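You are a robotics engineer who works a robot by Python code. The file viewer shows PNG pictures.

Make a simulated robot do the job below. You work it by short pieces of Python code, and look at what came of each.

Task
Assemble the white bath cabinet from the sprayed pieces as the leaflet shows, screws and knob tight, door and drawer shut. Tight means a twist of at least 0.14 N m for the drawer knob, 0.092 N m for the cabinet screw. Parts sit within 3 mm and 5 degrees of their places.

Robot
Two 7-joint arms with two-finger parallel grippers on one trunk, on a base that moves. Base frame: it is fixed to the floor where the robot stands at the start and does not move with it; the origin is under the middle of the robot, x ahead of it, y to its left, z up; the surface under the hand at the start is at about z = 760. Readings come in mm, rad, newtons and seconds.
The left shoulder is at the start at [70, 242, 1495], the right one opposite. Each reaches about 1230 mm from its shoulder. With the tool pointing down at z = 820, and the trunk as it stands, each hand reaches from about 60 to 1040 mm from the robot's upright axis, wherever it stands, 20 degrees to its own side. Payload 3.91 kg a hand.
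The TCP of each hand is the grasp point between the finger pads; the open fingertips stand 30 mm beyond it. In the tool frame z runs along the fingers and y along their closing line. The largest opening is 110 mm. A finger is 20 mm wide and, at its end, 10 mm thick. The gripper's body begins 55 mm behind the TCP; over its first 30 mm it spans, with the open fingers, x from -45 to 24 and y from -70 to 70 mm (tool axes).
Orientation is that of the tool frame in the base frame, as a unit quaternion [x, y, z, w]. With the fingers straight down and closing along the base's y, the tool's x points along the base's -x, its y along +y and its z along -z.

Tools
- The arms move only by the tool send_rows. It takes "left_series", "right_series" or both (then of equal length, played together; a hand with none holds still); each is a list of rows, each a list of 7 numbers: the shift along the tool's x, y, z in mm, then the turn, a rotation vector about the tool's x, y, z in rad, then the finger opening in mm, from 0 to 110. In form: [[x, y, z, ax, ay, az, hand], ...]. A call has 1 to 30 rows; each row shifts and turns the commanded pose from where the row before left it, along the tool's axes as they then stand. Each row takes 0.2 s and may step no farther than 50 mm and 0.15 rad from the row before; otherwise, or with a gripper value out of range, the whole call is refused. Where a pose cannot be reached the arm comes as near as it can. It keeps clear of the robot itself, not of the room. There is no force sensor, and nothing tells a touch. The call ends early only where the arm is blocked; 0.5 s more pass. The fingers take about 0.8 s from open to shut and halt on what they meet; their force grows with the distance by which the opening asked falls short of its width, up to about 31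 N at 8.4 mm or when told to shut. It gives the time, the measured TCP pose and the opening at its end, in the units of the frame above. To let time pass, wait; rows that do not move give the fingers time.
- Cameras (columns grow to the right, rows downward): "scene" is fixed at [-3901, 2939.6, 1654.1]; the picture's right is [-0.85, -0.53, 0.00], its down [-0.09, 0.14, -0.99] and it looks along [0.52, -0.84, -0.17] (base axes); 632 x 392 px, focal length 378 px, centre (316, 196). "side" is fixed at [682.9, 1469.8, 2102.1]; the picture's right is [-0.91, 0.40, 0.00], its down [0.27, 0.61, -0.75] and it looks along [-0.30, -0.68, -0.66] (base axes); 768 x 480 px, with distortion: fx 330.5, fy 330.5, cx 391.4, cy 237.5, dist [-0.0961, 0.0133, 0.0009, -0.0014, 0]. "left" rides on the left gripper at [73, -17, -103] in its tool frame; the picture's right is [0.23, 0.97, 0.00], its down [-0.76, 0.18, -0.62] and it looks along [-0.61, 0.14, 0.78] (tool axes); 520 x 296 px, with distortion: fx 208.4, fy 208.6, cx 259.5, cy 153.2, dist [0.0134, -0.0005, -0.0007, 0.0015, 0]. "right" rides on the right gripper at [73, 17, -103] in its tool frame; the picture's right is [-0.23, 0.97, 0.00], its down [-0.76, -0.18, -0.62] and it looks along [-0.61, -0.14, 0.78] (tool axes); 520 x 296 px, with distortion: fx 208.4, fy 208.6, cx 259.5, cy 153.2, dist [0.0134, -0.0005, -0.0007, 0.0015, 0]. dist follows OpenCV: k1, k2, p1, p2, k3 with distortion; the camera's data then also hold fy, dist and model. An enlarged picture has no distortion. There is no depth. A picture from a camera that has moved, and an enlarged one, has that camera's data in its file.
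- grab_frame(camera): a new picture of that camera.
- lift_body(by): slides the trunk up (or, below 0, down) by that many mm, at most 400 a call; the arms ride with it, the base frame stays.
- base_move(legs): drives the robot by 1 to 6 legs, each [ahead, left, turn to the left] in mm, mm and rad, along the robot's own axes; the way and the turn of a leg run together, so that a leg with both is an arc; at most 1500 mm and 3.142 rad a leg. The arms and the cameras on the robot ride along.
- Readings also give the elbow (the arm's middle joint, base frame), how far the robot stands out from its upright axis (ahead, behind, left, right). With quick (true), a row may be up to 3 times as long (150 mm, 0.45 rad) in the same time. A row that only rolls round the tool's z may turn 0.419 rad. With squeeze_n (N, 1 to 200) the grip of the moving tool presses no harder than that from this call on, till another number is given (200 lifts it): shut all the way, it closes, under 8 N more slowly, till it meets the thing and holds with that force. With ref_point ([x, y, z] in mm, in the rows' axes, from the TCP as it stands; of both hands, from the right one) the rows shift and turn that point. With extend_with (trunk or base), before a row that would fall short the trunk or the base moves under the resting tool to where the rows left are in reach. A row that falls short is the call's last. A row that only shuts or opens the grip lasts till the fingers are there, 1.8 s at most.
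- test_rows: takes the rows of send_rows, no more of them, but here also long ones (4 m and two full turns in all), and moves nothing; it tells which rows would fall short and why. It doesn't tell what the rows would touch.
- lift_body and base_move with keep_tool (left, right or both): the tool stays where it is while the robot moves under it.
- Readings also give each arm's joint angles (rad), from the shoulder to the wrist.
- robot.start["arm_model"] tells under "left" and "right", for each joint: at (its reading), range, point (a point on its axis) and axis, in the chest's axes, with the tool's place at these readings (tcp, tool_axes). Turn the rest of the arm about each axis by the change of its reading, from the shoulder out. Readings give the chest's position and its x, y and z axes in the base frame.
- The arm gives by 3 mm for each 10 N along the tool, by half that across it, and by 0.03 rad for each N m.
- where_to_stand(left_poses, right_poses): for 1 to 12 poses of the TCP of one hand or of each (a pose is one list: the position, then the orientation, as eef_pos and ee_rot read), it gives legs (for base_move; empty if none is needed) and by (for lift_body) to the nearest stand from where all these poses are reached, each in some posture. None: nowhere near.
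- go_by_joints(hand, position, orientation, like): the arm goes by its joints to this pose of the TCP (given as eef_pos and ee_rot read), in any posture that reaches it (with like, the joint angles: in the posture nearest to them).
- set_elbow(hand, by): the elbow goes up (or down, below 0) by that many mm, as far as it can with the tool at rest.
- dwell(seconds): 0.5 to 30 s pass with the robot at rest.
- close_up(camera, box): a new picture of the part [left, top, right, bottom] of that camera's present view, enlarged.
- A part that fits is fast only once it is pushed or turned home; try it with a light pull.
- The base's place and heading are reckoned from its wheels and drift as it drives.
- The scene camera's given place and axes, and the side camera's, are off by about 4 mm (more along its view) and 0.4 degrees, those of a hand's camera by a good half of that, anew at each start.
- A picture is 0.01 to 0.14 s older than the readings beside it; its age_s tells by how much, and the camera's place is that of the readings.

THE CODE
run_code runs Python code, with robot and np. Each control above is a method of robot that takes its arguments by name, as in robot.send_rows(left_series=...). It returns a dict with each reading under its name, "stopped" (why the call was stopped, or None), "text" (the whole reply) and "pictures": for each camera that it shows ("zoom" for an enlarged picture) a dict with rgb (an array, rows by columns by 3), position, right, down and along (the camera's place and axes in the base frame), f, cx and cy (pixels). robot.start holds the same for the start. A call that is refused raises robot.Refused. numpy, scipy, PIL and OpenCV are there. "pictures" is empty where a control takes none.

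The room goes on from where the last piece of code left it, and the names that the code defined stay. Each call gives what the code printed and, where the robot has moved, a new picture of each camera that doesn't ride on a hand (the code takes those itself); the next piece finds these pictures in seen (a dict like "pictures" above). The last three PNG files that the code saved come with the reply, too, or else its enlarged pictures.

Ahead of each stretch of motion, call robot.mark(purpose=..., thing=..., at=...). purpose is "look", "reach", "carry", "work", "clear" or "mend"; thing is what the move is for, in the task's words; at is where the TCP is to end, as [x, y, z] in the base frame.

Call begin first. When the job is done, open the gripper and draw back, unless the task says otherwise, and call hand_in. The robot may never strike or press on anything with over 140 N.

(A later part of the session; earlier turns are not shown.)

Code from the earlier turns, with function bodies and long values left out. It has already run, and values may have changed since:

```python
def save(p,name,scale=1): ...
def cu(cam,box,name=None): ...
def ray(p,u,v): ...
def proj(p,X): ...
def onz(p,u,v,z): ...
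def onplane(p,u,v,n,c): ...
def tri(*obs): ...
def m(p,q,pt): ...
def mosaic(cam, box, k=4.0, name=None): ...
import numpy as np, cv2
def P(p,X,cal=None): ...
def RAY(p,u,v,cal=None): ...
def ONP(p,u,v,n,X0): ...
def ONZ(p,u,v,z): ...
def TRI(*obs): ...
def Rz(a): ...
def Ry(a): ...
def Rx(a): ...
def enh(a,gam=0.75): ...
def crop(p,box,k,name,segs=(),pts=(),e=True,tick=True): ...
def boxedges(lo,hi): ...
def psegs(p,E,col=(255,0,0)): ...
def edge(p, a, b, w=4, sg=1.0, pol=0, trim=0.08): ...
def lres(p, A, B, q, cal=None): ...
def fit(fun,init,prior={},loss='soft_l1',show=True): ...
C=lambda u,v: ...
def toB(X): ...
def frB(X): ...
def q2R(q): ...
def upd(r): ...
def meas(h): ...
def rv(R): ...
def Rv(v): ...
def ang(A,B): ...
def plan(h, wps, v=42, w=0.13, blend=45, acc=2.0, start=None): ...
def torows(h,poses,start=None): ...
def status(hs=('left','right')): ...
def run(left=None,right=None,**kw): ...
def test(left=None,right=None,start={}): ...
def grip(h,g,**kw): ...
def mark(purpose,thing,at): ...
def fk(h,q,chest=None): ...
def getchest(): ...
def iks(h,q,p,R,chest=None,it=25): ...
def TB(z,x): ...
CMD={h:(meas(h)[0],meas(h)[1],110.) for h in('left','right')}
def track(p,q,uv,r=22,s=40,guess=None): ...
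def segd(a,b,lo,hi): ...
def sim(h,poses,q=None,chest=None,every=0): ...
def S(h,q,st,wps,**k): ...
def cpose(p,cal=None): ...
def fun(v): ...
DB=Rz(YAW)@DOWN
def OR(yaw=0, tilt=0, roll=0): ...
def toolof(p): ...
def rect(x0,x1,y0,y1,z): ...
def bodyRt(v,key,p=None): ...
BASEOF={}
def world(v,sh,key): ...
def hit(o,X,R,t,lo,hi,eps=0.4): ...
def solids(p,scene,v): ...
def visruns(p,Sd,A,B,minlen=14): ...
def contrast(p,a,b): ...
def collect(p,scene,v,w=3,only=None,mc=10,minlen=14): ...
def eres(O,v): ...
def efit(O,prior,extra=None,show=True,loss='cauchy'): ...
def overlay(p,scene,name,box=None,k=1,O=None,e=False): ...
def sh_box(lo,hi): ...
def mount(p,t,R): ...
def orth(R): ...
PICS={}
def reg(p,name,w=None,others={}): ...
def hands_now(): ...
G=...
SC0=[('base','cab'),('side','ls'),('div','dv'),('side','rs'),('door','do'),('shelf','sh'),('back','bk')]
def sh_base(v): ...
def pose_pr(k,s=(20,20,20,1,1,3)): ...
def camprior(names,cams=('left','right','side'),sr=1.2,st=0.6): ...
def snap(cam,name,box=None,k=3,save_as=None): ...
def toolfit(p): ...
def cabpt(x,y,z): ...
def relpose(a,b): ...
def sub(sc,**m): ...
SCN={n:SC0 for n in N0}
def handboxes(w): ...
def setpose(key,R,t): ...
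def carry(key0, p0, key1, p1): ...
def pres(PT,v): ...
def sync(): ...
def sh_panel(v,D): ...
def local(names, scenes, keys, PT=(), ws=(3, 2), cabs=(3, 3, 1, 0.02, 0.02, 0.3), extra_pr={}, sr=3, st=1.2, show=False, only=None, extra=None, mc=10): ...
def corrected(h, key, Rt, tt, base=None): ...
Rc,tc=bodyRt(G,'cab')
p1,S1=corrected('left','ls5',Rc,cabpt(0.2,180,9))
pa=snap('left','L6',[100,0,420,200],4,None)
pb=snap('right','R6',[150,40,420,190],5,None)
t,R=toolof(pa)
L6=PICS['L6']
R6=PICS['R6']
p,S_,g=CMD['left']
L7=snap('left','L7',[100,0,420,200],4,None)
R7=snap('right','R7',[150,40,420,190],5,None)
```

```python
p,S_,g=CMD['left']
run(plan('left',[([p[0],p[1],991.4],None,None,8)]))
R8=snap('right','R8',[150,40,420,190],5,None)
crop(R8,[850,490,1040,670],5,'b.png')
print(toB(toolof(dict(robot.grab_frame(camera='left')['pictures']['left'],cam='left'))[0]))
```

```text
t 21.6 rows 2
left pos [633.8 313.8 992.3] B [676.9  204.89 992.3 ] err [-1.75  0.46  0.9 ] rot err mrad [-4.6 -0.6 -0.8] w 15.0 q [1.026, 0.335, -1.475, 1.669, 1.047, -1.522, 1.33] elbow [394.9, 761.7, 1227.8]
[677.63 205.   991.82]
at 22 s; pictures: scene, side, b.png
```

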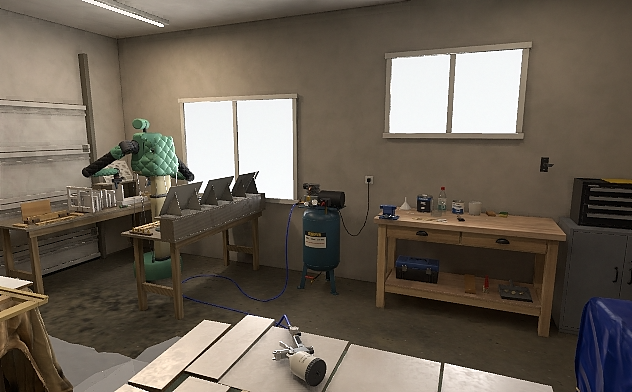

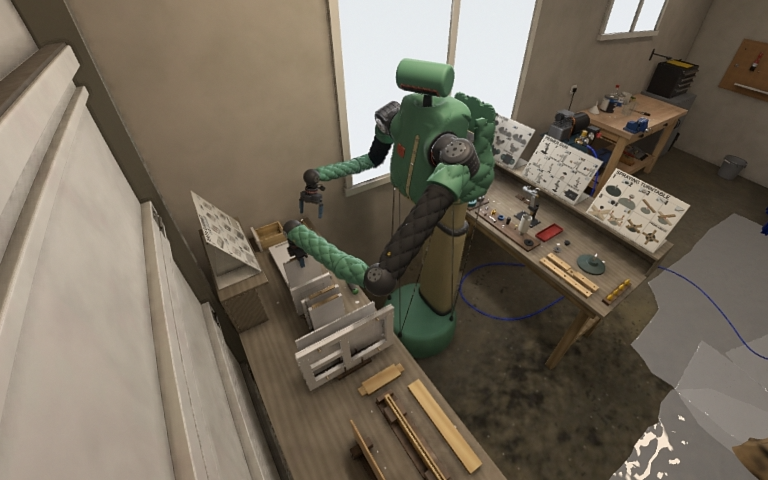

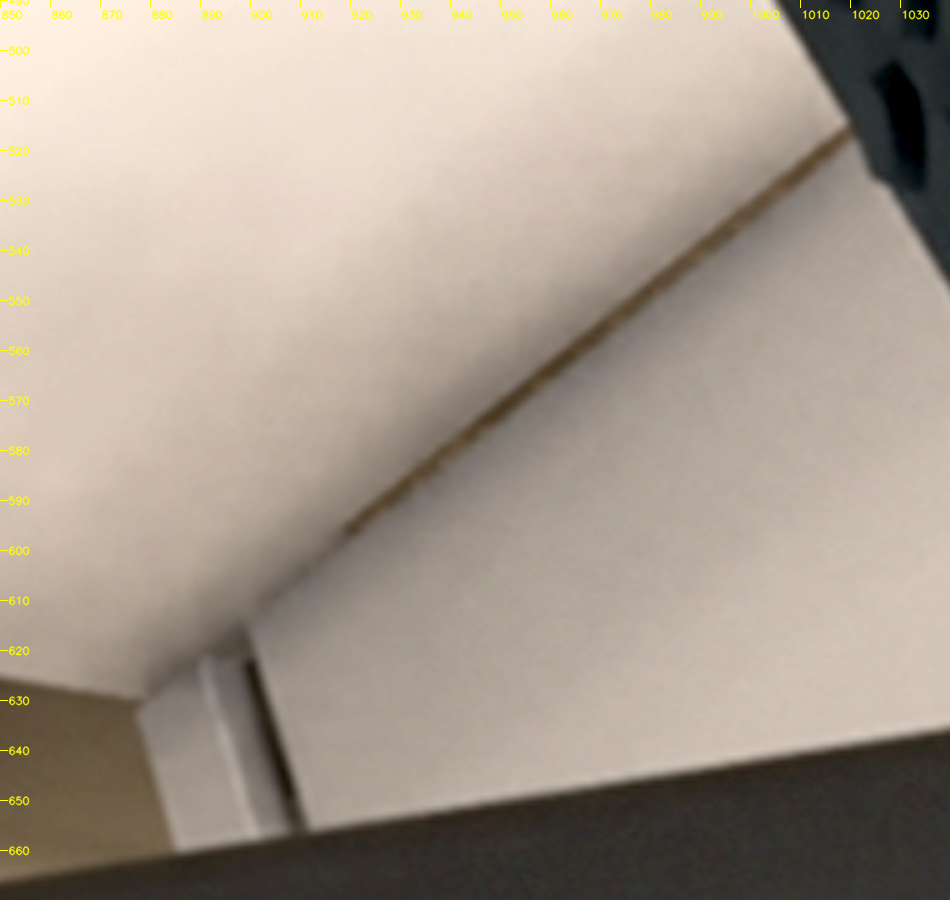

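```python
p,S_,g=CMD['left']
run(plan('left',[([p[0],p[1],987.5],None,None,5)]))
mark('clear','left side panel',p+[0,0,80])
grip('left',36)
Rb,tb=bodyRt(G,'dv');tgt=tb+Rb@[77.2,0,180];e=np.array([-2.2,0.1,1.7])
p,S_,g=CMD['left']
pl=plan('left',[(p+[0,0,105],None,None,32),(tgt-e+[0,0,120],Rz(0.2)@DB,34),(tgt-e+[0,0,45],None,None,34),(tgt-e,None,None,25)],blend=[28,45,10,0])
print(np.array([toB(a[0]) for a in pl]).round());sim('left',pl)
mark('reach','divider',tgt)
run(pl)
L9=snap('left','L9',[100,0,420,200],3,'a.png');R9=snap('right','R9',[150,40,420,190],5,None);crop(R9,[850,490,1040,670],4,'b.png')
```

```text
t 22.1 rows 2
left pos [633.1 313.5 989.9] B [676.16 204.71 989.9 ] err [-2.45  0.16  2.4 ] rot err mrad [-2.8  1.6 -0.8] w 15.0 q [1.025, 0.332, -1.475, 1.662, 1.045, -1.524, 1.328] elbow [397.4, 758.6, 1225.4]
t 22.9 rows 1
left pos [633.1 314.3 990.3] B [676.29 205.5  990.3 ] err [-2.45  0.96  2.8 ] rot err mrad [-0.8  1.7  1.1] w 36.2 q [1.025, 0.332, -1.477, 1.662, 1.045, -1.524, 1.328] elbow [394.6, 757.5, 1224.7]
[[ 679.  204.  997.]
 [ 679.  204. 1025.]
 [ 679.  204. 1056.]
 [ 679.  213. 1086.]
 [ 680.  251. 1090.]
 [ 681.  292. 1089.]
 [ 682.  332. 1087.]
 [ 683.  373. 1085.]
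 [ 684.  414. 1083.]
 [ 684.  454. 1080.]
 [ 685.  479. 1056.]
 [ 685.  481. 1023.]
 [ 685.  481.  994.]
 [ 685.  481.  970.]
 [ 685.  481.  961.]]
left end q [ 0.97  0.77 -1.42  1.79  1.09 -1.39  1.04] elbowB [ 407.  884. 1257.] worst 0.1 margin {} near {}
t 26.3 rows 15
left pos [594.4 589.4 960.2] B [683.53 483.21 960.2 ] err [-1.93  1.8  -0.3 ] rot err mrad [1.7 4.2 5. ] w 33.9 q [0.963, 0.77, -1.436, 1.805, 1.075, -1.389, 1.063] elbow [255.5, 948.6, 1261.3]
at 26 s; pictures: scene, side, a.png, b.png
```

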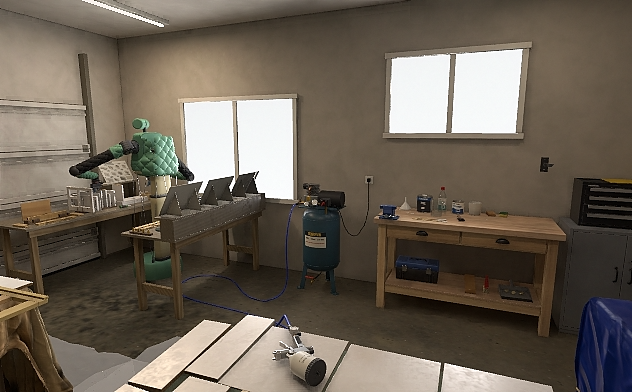

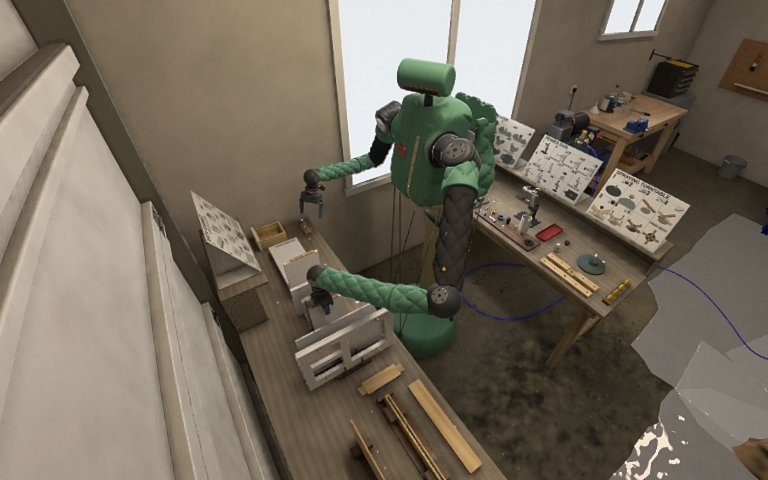

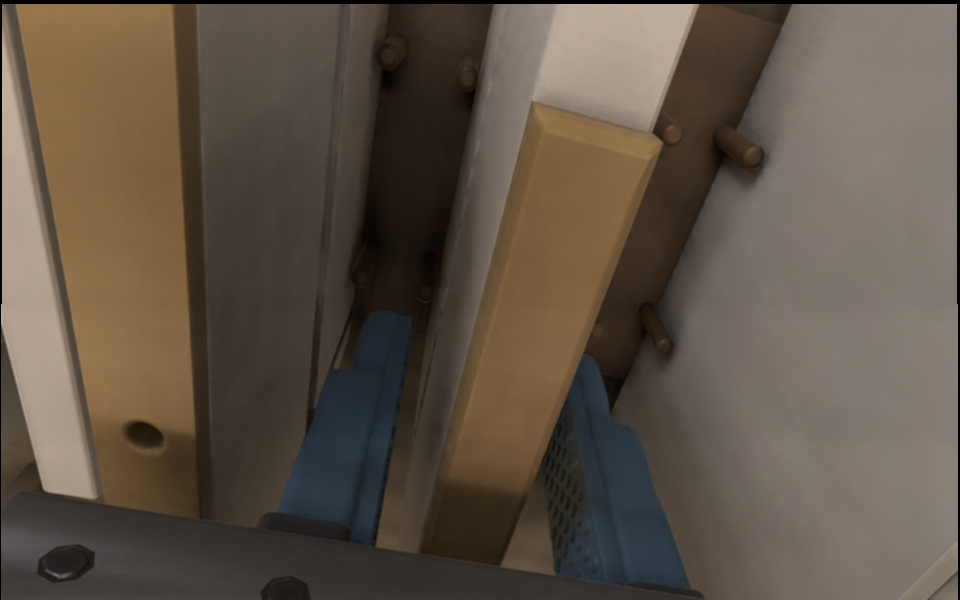

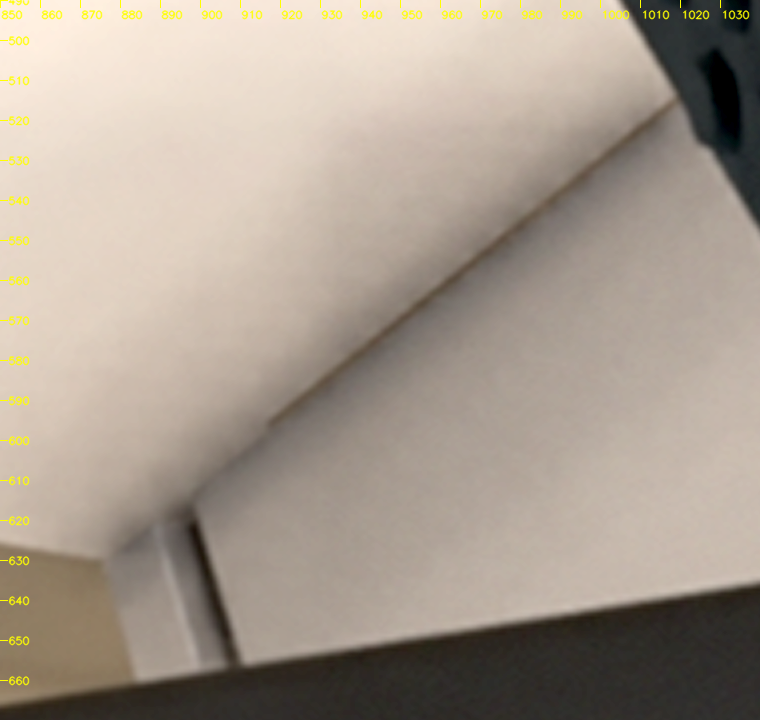

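```python
BASEOF['lsF']='cab';G['lsF']=np.array([0.2,180,0,0,0,0.])
SC1=sub(SC0,ls='lsF')
O=local(['L9'],[SC1],{},ws=(6,3,2),show=True)
t,R=toolfit(L9);print(toB(t),rv(R@DB.T)*1e3, toB(toolof(L9)[0]))
Rb,tb=bodyRt(G,'dv');d=Rb.T@(t-tb);print(d)
```

```text
dp_L9 [-0.98, -2.33, 1.29, -0.07, -0.79, -0.17] +- [0.63, 1.49, 0.81, 0.11, 0.07, 0.1]
rms 1.62 max 4.43
[684.6  482.5  960.28] [1.5  1.28 7.13] [684.61 483.31 960.32]
[ 78.83   0.92 178.08]
at 26 s; pictures: none, as the robot has not moved
```

```python
p,S_,g=CMD['left']
run([(p+frB([-1.2,-0.9,0]),Rz(-0.15)@S_,0)])
L10=snap('left','L10',[100,0,420,200],4,None)
G['dv10']=G['dv'].copy()
O=local(['L10'],[sub(SC1,dv='dv10')],{'dv10':[.7,1,.3,.4,.1,.4]},ws=(8,4,2),show=True)
overlay(L10,sub(SC1,dv='dv10'),'a.png',O=O)
p0,R0,_=CMD['left'];Rb,tb=bodyRt(G,'dv10')
goal=p0+cabpt(0.2,G['yd'],7+6)-tb
up=p0+[0,0,262]
mid=frB([toB(goal)[0],60,up[2]])
pl=plan('left',[(p0+[0,0,50],None,None,25),(up,None,None),(mid,None,None),(goal+[0,0,120],None,None),(goal,None,None,30)],blend=[10,60,60,40,0])
sim('left',pl);print(len(pl));print(np.array([toB(a[0]) for a in pl]).round())
```

```text
t 27.5 rows 1
left pos [592.9 587.8 962.3] B [681.78 481.88 962.3 ] err [-2.39  1.29  1.8 ] rot err mrad [1.7 4.2 7.6] w 14.9 q [0.963, 0.77, -1.436, 1.808, 1.075, -1.391, 1.066] elbow [255.9, 948.1, 1264.6]
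dv10 [605.92, 482.03, 782.18, 0.1, 0.06, 0.49] +- [0.43, 0.16, 0.24, 0.05, 0.09, 0.08]
dp_L10 [0.33, -0.72, 1.57, 0.42, -0.66, 0.5] +- [0.64, 1.57, 0.89, 0.42, 0.14, 0.18]
rms 1.72 max 5.21
left end q [ 1.1  -0.03 -1.54  1.34  1.1  -1.5   1.38] elbowB [ 543.  484. 1243.] worst 0.1 margin {} near {}
25
[[ 684.  480.  970.]
 [ 684.  480.  994.]
 [ 684.  480. 1024.]
 [ 684.  480. 1064.]
 [ 684.  480. 1105.]
 [ 684.  480. 1146.]
 [ 684.  477. 1186.]
 [ 683.  452. 1217.]
 [ 682.  412. 1223.]
 [ 680.  371. 1223.]
 [ 679.  330. 1223.]
 [ 678.  290. 1223.]
 [ 676.  249. 1223.]
 [ 675.  208. 1223.]
 [ 674.  168. 1223.]
 [ 673.  127. 1223.]
 [ 671.   87. 1218.]
 [ 671.   51. 1198.]
 [ 670.   27. 1165.]
 [ 670.   10. 1130.]
 [ 670.    3. 1097.]
 [ 670.    2. 1068.]
 [ 670.    2. 1038.]
 [ 670.    2. 1012.]
 [ 670.    2. 1002.]]
at 28 s; pictures: scene, side, a.png
```

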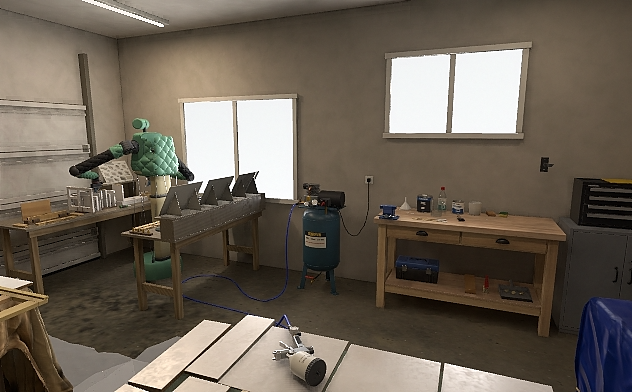

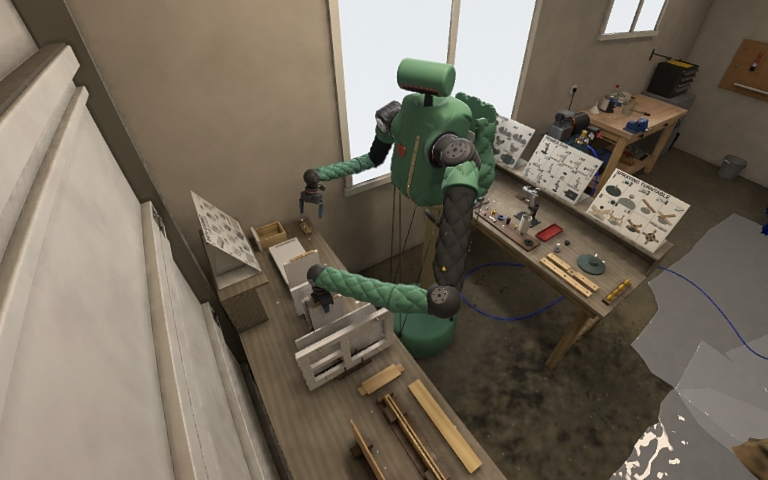

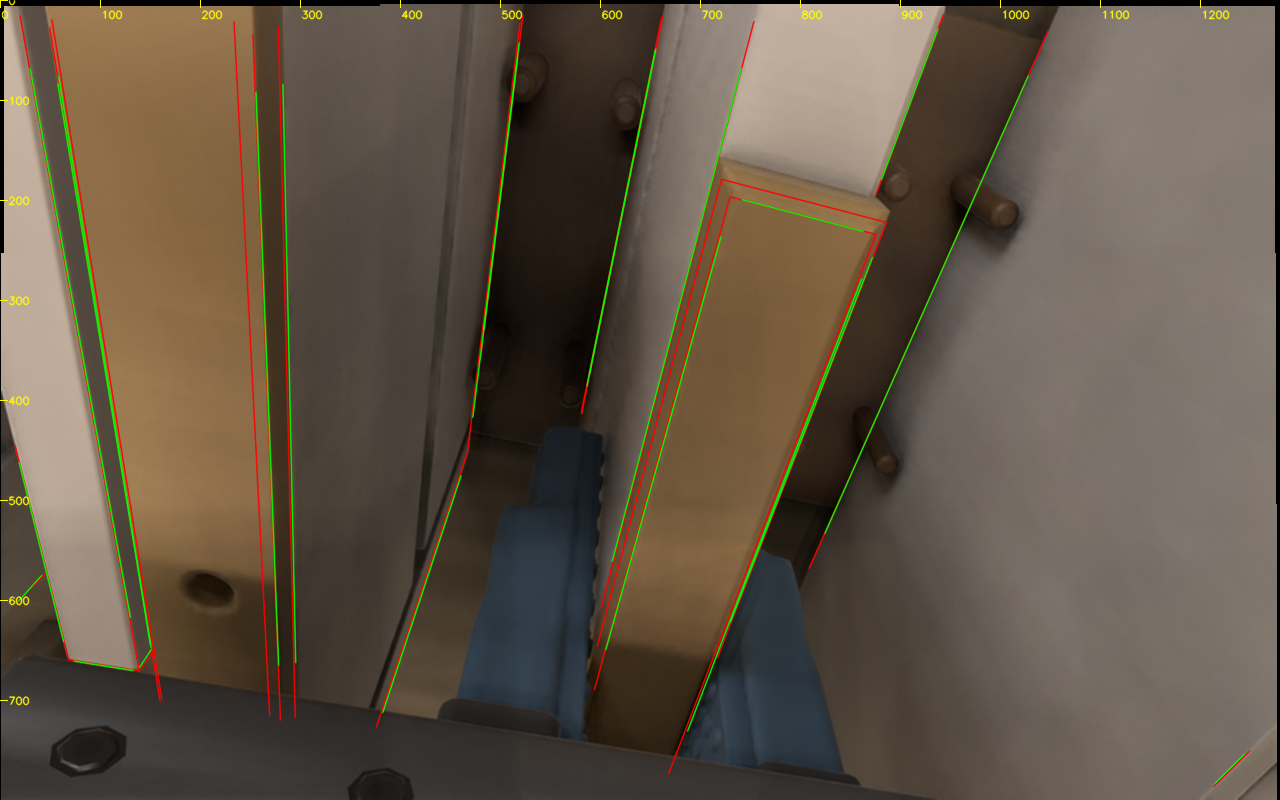

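```python
mark('carry','divider',goal)
run(pl)
L11=snap('left','L11',[100,0,420,200],4,None);R11=snap('right','R11',[150,40,420,190],5,None)
G['dp_R11']=G['dp_R5'].copy();G['dv11']=G['dv10'].copy();sync()
carry('dv10',L10,'dv11',L11);print(relpose('dv11','cab'))
sc=sub(SC1,dv='dv11')
overlay(L11,sc,'a.png');overlay(R11,sc,'b.png',box=[480,280,860,660],k=2.7)
```

```text
t 33.5 rows 25
left pos [ 660.   115.4 1003.6] B [ 669.99    4.89 1003.6 ] err [-0.86  2.57  1.98] rot err mrad [-4.2  1.7 -0.6] w 14.9 q [1.087, -0.019, -1.538, 1.368, 1.086, -1.508, 1.396] elbow [452.5, 573.8, 1244.3]
(array([  0.62, -20.51,  12.79]), array([-0.19,  0.1 , -0.12]))
at 34 s; pictures: scene, side, a.png, b.png
```

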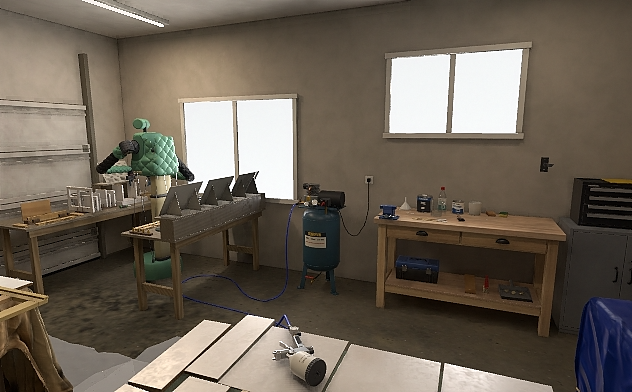

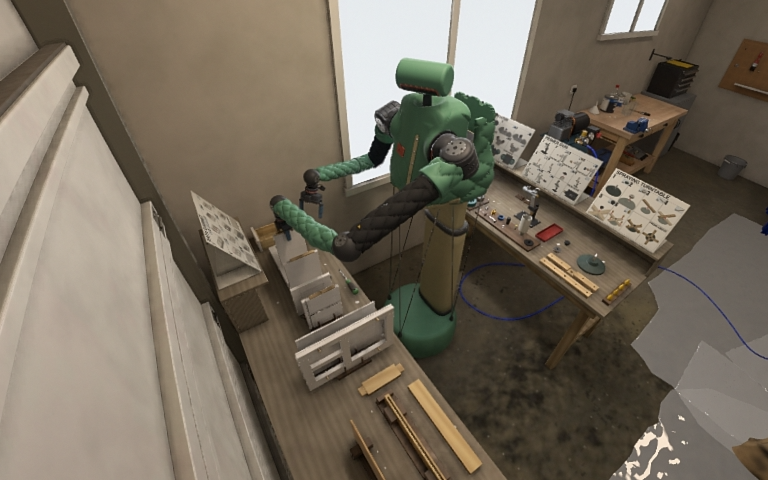

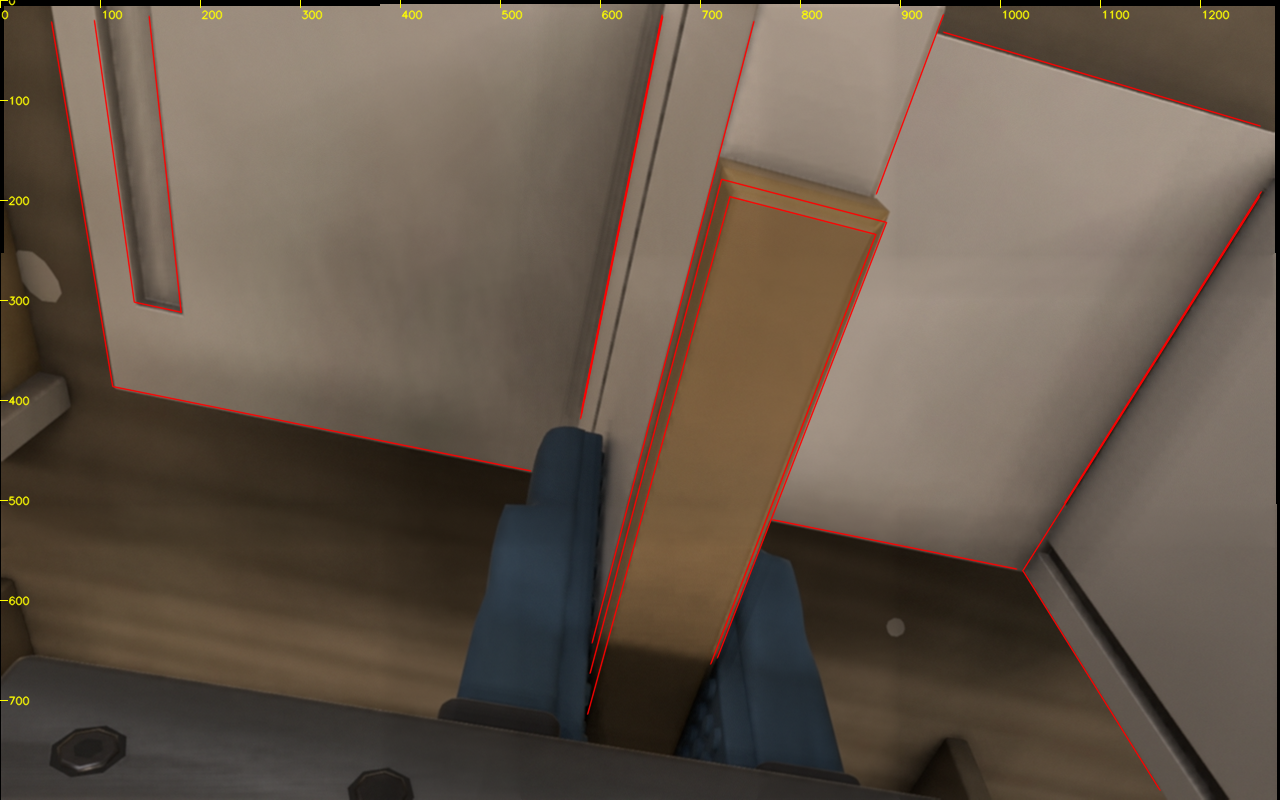

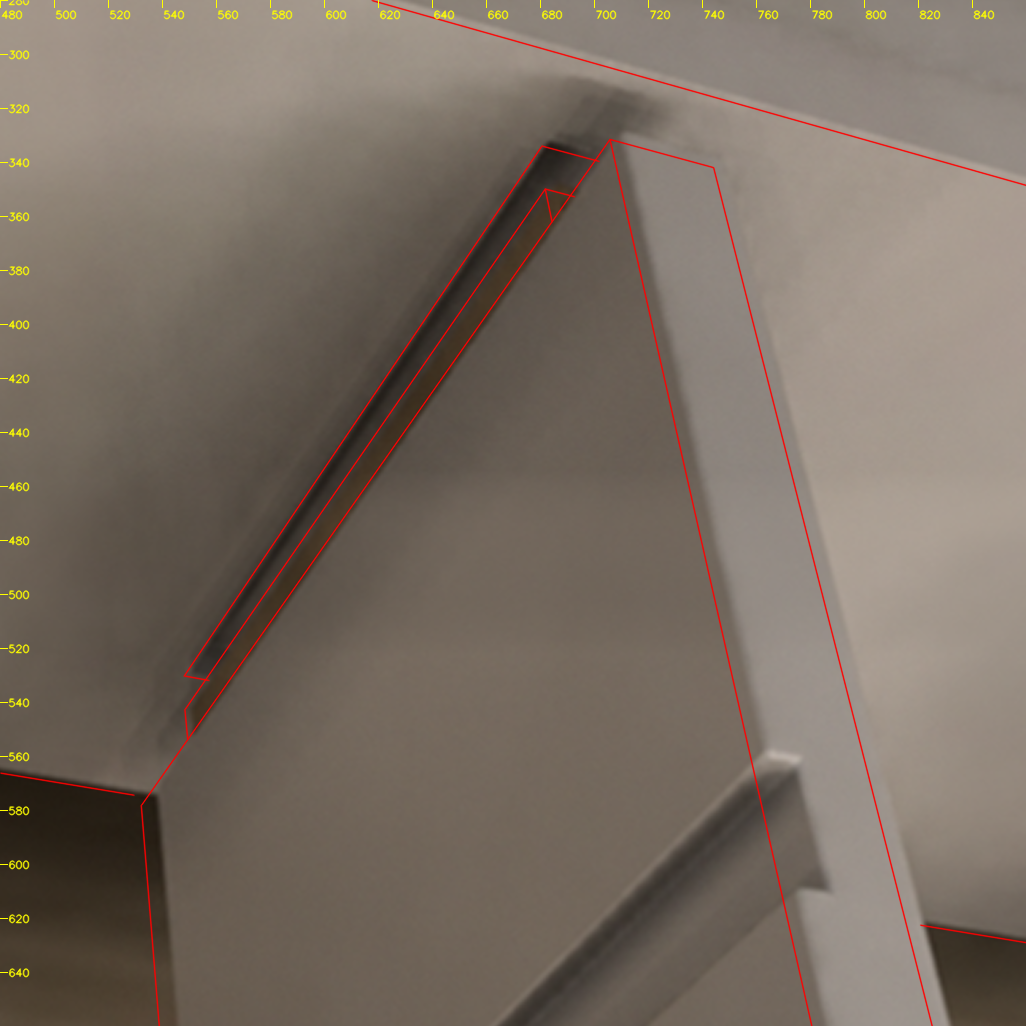

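```python
local(['L11','R11'],[sc]*2,{},ws=(6,3,2),only=['cab','lsF'])
carry('dv10',L10,'dv11',L11);print(relpose('dv11','cab'))
O=local(['L11','R11'],[sc]*2,{'dv11':[2,2,1.5,.4,.4,.4]},ws=(6,3,2),show=True,mc=7)
print(relpose('dv11','cab'))
overlay(L11,sc,'a.png',O=O);overlay(R11,sc,'b.png',box=[480,280,860,660],k=2.7,O=O)
```

```text
(array([ -0.1 , -20.77,  13.55]), array([-0.22,  0.29, -0.18]))
dv11 [591.68, 3.5, 824.02, -0.23, 0.26, -0.01] +- [0.34, 0.19, 0.34, 0.07, 0.12, 0.08]
dp_L11 [-1.86, 0.77, -1.76, -0.55, 0.34, 0.62] +- [1.13, 1.36, 0.59, 0.42, 0.42, 0.19]
dp_R11 [1.42, -0.13, -1.11, 0.47, -1.0, -0.42] +- [0.87, 1.17, 0.66, 0.35, 0.33, 0.49]
rms 1.26 max 4.67
(array([ -0.53, -20.5 ,  13.73]), array([-0.23,  0.27, -0.2 ]))
at 34 s; pictures: a.png, b.png
```

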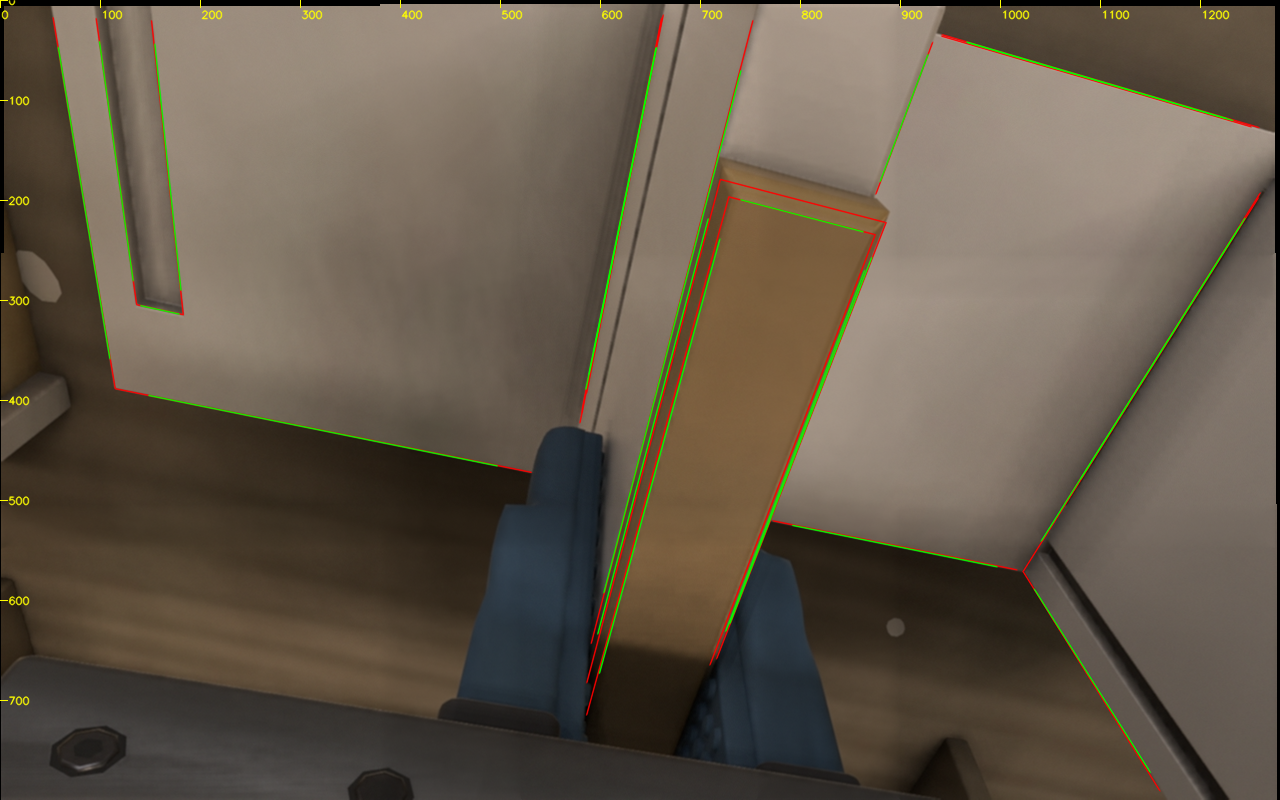

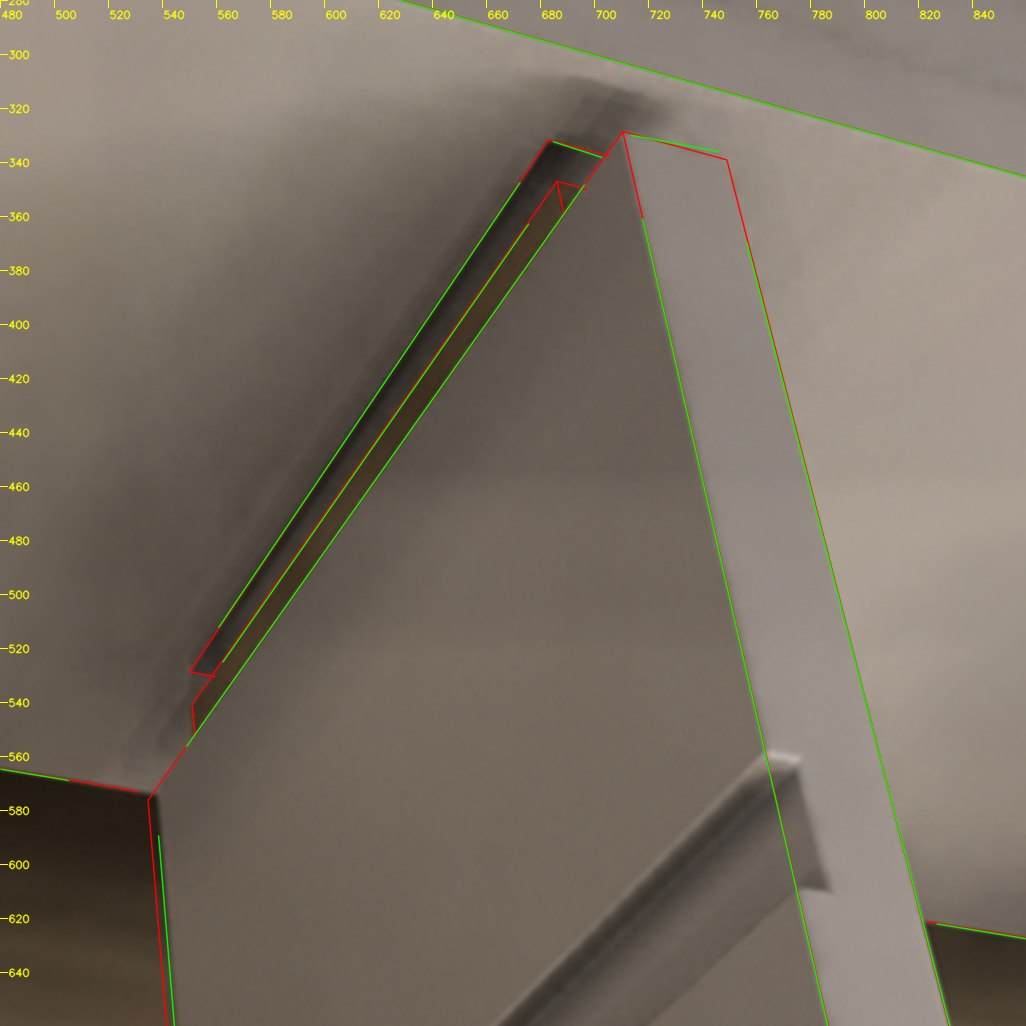

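```python
G['Dd']=152.3
Rc,tc=bodyRt(G,'cab')
p1,S1=corrected('left','dv11',Rc,cabpt(0.2,-20,9));print(toB(p1-CMD['left'][0]),np.degrees(rv(S1@CMD['left'][1].T)))
mark('work','divider',p1-[0,0,9])
run(plan('left',[(p1,S1,None,5),(p1-[0,0,12.5],None,None,4)],blend=1))
R12=snap('right','R12',[150,40,420,190],5,None)
BASEOF['dvF']='cab';G['dvF']=np.array([0.2,-20,0,0,0,0.]);SC2=sub(SC1,dv='dvF')
G['dp_R12']=G['dp_R11'].copy();sync()
overlay(R12,SC2,'b.png',box=[480,280,860,660],k=2.7)
```

```text
[-0.1   0.07 -4.36] [ 0.27 -0.23  0.2 ]
t 34.7 rows 5
left pos [659.5 114.3 990.7] B [669.32   3.88 990.7 ] err [-1.26  1.42  5.95] rot err mrad [-0.9  6.3  0.1] w 14.9 q [1.082, -0.026, -1.553, 1.346, 1.082, -1.491, 1.396] elbow [453.3, 572.6, 1243.2]
at 35 s; pictures: scene, side, b.png
```

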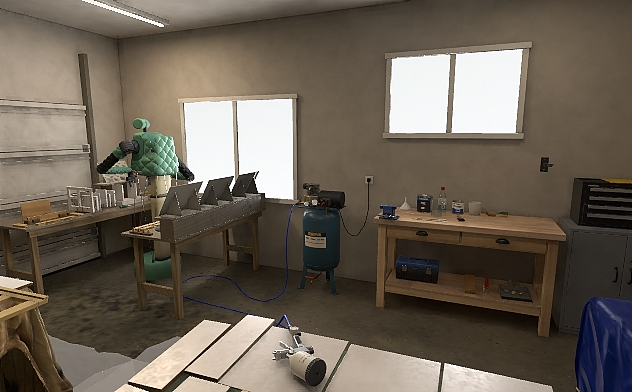

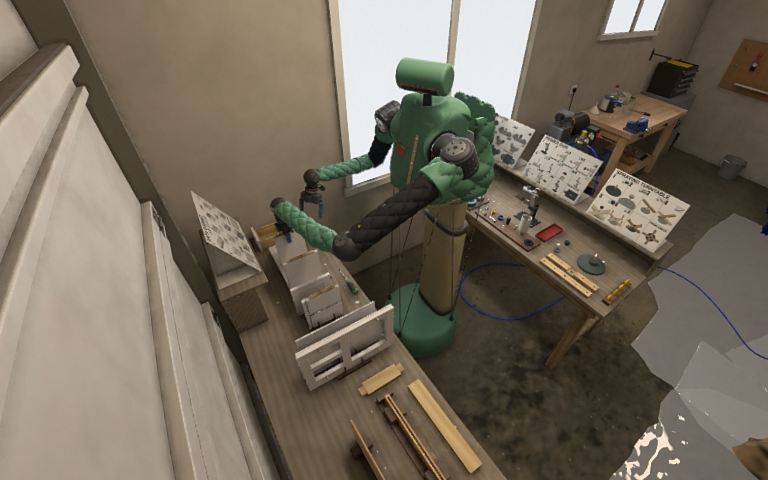

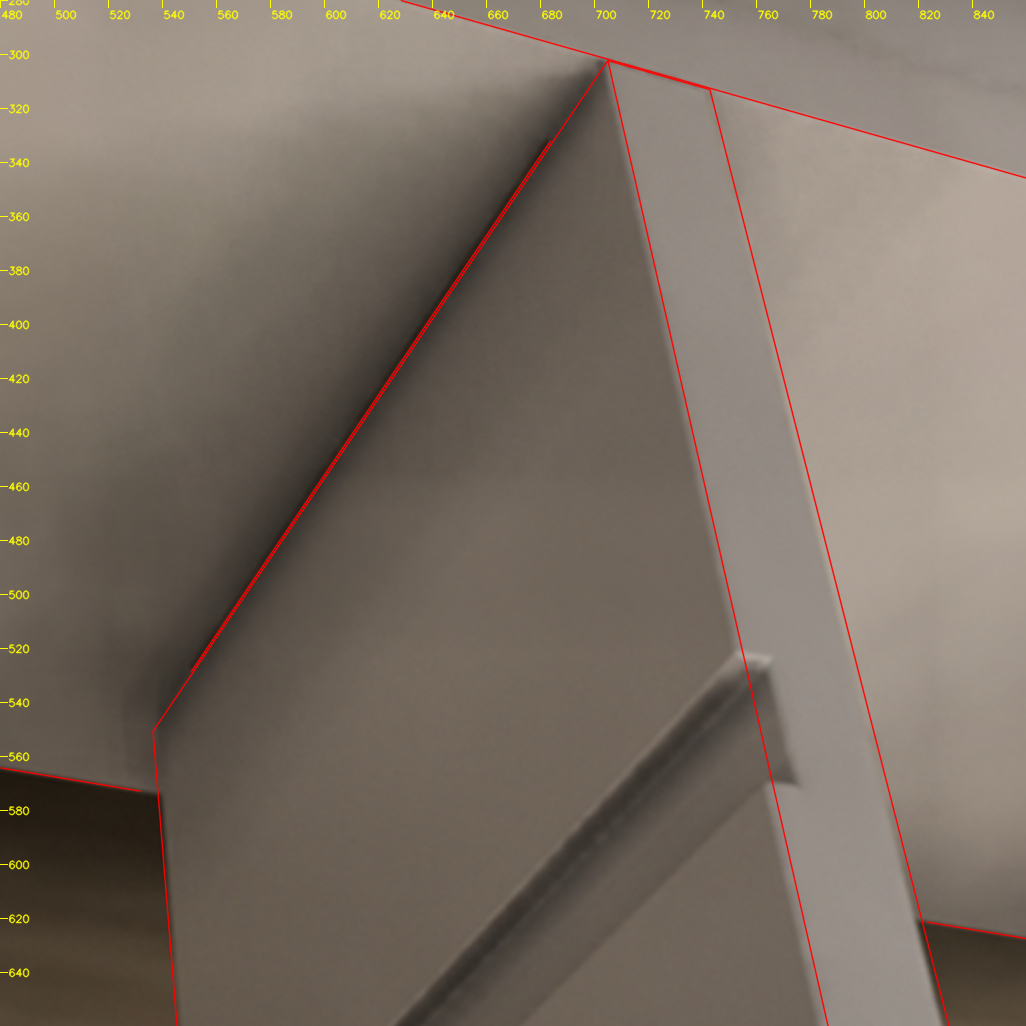

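```python
p,S_,g=CMD['left']
mark('clear','divider',p+[0,0,80])
run([(p+[0,0,2],S_,0),(p+[0,0,2],S_,36)])
Rb,tb=bodyRt(G,'rs');tgt=tb+Rb@[84.8,0,180];e=np.array([-2.0,0.8,1.0])
p,S_,g=CMD['left']
pl=plan('left',[(p+[0,0,105],None,None,32),(tgt-e+[0,0,125],Rz(0.1)@DB,32),(tgt-e+[0,0,45],None,None,34),(tgt-e,None,None,25)],blend=[28,45,10,0])
sim('left',pl)
mark('reach','right side panel',tgt)
run(pl)
L13=snap('left','L13',[100,0,420,200],4,None)
O=local(['L13'],[SC2],{},ws=(8,4,2),show=True)
t,R=toolfit(L13);print(Rb.T@(t-tb),rv(R@DB.T)*1e3)
overlay(L13,SC2,'a.png',O=O)
```

```text
t 35.6 rows 2
left pos [660.3 114.3 987.7] B [670.11   3.75 987.7 ] err [-0.46  1.42  0.95] rot err mrad [1.  6.4 0.1] w 36.2 q [1.079, -0.026, -1.555, 1.346, 1.08, -1.491, 1.396] elbow [449.3, 573.7, 1243.5]
left end q [ 1.02  0.7  -1.5   1.78  1.1  -1.38  1.12] elbowB [ 439.  851. 1264.] worst 0.1 margin {} near {}
t 39.8 rows 19
left pos [602.4 536.9 961.7] B [682.75 430.11 961.7 ] err [-0.07  1.7   0.09] rot err mrad [1.8 2.2 2.7] w 32.2 q [1.016, 0.693, -1.508, 1.794, 1.084, -1.382, 1.141] elbow [293.3, 921.0, 1268.1]
dp_L13 [1.36, -2.17, 1.08, -0.26, -1.15, -0.41] +- [0.52, 1.71, 0.69, 0.13, 0.07, 0.18]
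rms 1.39 max 3.5
[ 85.11  -1.2  179.56] [-0.65  2.9   5.48]
at 40 s; pictures: scene, side, a.png
```

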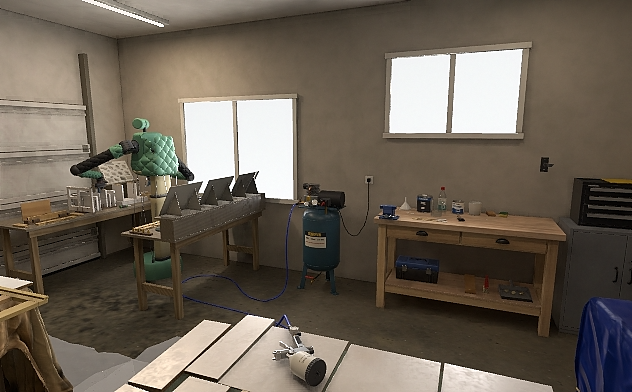

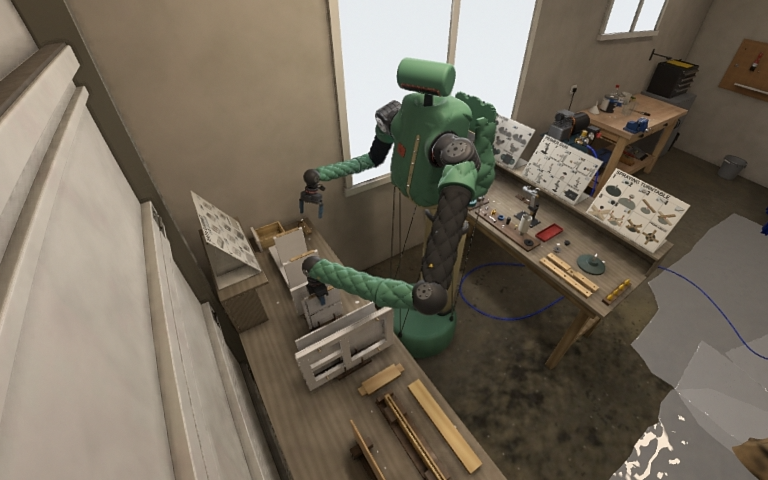

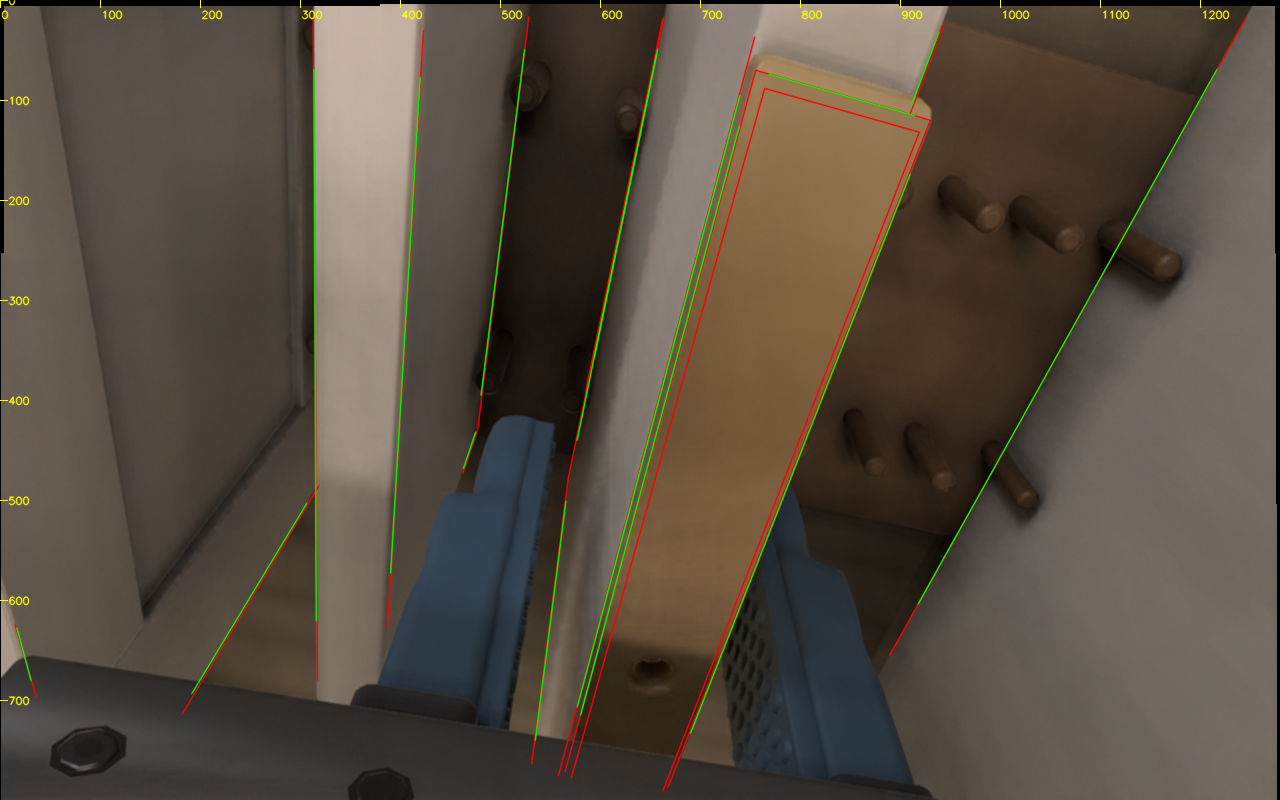

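```python
p,S_,g=CMD['left']
run([(p+frB([0,0.4,0]),S_,0)])
L14=snap('left','L14',[100,0,420,200],4,None)
G['rs14']=G['rs'].copy()
O=local(['L14'],[sub(SC2,rs='rs14')],{'rs14':[.7,1,.3,.4,.1,.4]},ws=(8,4,2),show=True)
p0,R0,_=CMD['left'];Rb,tb=bodyRt(G,'rs14')
goal=p0+cabpt(0.2,-180,7+6)-tb
up=p0+[0,0,262]
mid=frB([toB(goal)[0],-115,up[2]])
pl=plan('left',[(p0+[0,0,50],None,None,25),(up,None,None),(mid,None,None),(goal+[0,0,140],None,None),(goal,None,None,30)],v=46,blend=[10,60,55,40,0])
sim('left',pl);print(len(pl));print(np.array([toB(a[0]) for a in pl]).round());test(pl)
```

```text
t 40.6 rows 1
left pos [602.5 537.2 961.7] B [682.9  430.39 961.7 ] err [0.09 1.61 0.09] rot err mrad [-2.7  7.8  2.7] w 14.8 q [1.016, 0.693, -1.506, 1.794, 1.087, -1.382, 1.141] elbow [293.3, 921.0, 1268.1]
rs14 [596.25, 428.98, 782.79, -0.02, 0.01, 0.4] +- [0.4, 0.17, 0.28, 0.06, 0.09, 0.08]
dp_L14 [-0.84, -1.3, 0.55, 0.91, -0.97, -0.11] +- [0.83, 1.52, 0.56, 0.37, 0.17, 0.22]
rms 0.87 max 2.27
left end q [ 1.14 -0.37 -1.59  0.88  1.17 -1.42  1.29] elbowB [ 508.  306. 1282.] worst 0.0 margin {2: 0.03} near {}
26
[[ 683.  429.  973.]
 [ 683.  429.  997.]
 [ 683.  429. 1029.]
 [ 683.  429. 1074.]
 [ 683.  429. 1119.]
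 [ 683.  429. 1164.]
 [ 682.  416. 1206.]
 [ 682.  376. 1223.]
 [ 682.  330. 1224.]
 [ 682.  285. 1224.]
 [ 681.  240. 1224.]
 [ 681.  195. 1224.]
 [ 681.  150. 1224.]
 [ 681.  105. 1224.]
 [ 680.   60. 1224.]
 [ 680.   15. 1224.]
 [ 680.  -30. 1224.]
 [ 679.  -76. 1223.]
 [ 679. -117. 1206.]
 [ 679. -142. 1170.]
 [ 679. -153. 1132.]
 [ 679. -156. 1100.]
 [ 679. -156. 1071.]
 [ 679. -156. 1041.]
 [ 679. -156. 1013.]
 [ 679. -156. 1002.]]
test 26 every row is in reach
at 41 s; pictures: scene, side, 339_zoom.png, 340_zoom.png, 341_zoom.png
```

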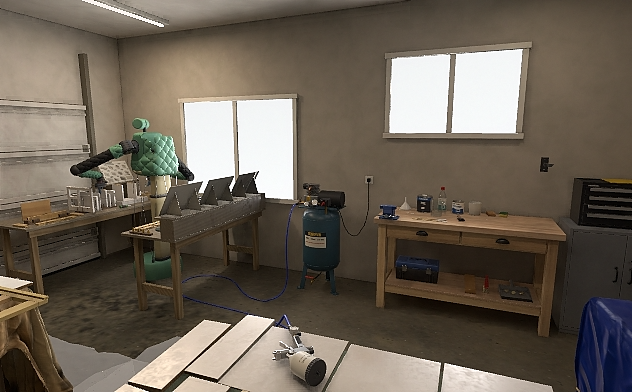

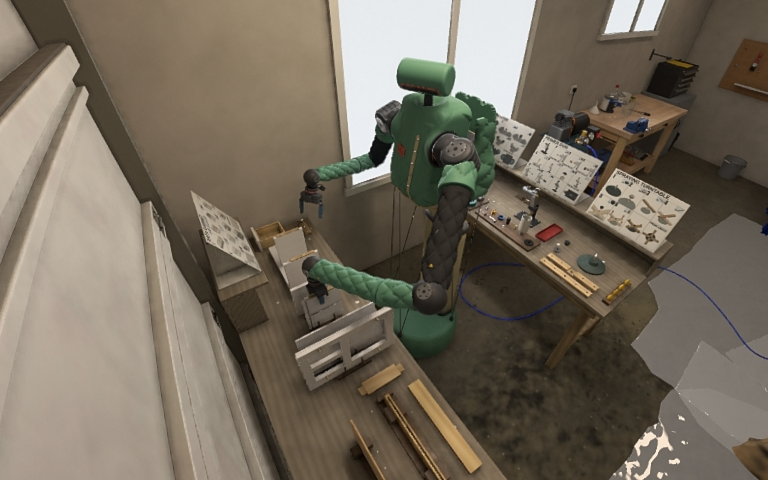

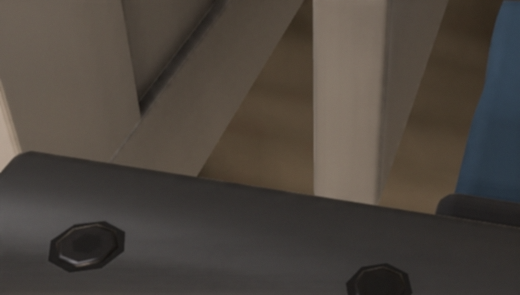

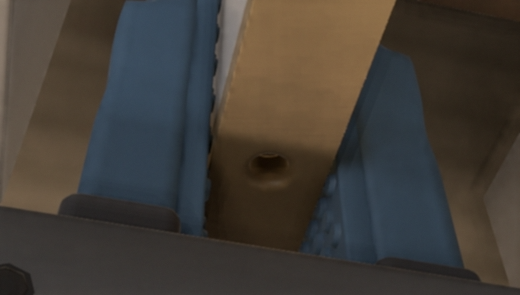

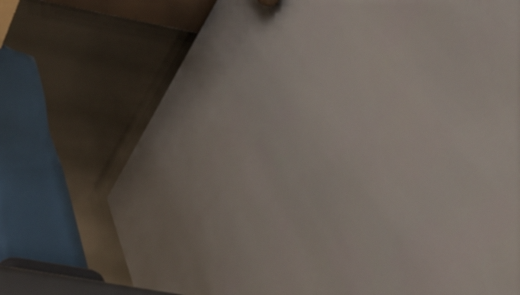

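```python
mark('carry','right side panel',goal)
run(pl)
L15=snap('left','L15',[100,0,420,200],4,None);R15=snap('right','R15',[130,40,400,190],5,None)
G['dp_R15']=G['dp_R11'].copy();G['rs15']=G['rs14'].copy();sync()
carry('rs14',L14,'rs15',L15);print(relpose('rs15','cab'))
sc=sub(SC2,rs='rs15')
local(['L15','R15'],[sc]*2,{},ws=(7,3,2),only=['cab','lsF'])
carry('rs14',L14,'rs15',L15);print(relpose('rs15','cab'))
O=local(['L15','R15'],[sc]*2,{'rs15':[2,2,1.5,.4,.4,.4]},ws=(6,3,2),show=True,mc=7)
print(relpose('rs15','cab'))
overlay(L15,sc,'a.png',O=O);overlay(R15,sc,'b.png',box=[180,100,600,600],k=2,O=O)
```

```text
t 46.2 rows 26
left pos [ 694.5  -40.9 1003.7] B [ 678.22 -154.96 1003.7 ] err [-1.2   1.    1.58] rot err mrad [-0.5  6.   2.7] w 14.8 q [1.129, -0.354, -1.585, 0.92, 1.154, -1.429, 1.312] elbow [448.7, 402.9, 1285.9]
(array([   1.45, -177.95,   13.72]), array([ 0.12, -0.06,  0.07]))
(array([  -0.21, -179.81,   12.04]), array([ 0.16, -0.05,  0.16]))
rs15 [592.83, -156.2, 823.61, -0.16, 0.01, 0.29] +- [0.47, 0.14, 0.54, 0.08, 0.19, 0.09]
dp_L15 [-3.16, 0.62, 0.79, -0.93, -1.15, -1.02] +- [1.33, 1.78, 1.18, 0.58, 0.37, 0.39]
dp_R15 [3.33, -1.33, -0.97, 0.45, -0.74, -1.42] +- [0.87, 1.35, 0.85, 0.3, 0.35, 0.58]
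rms 1.56 max 4.47
(array([   0.09, -180.21,   13.31]), array([-0.16,  0.02,  0.09]))
at 46 s; pictures: scene, side, a.png, b.png
```

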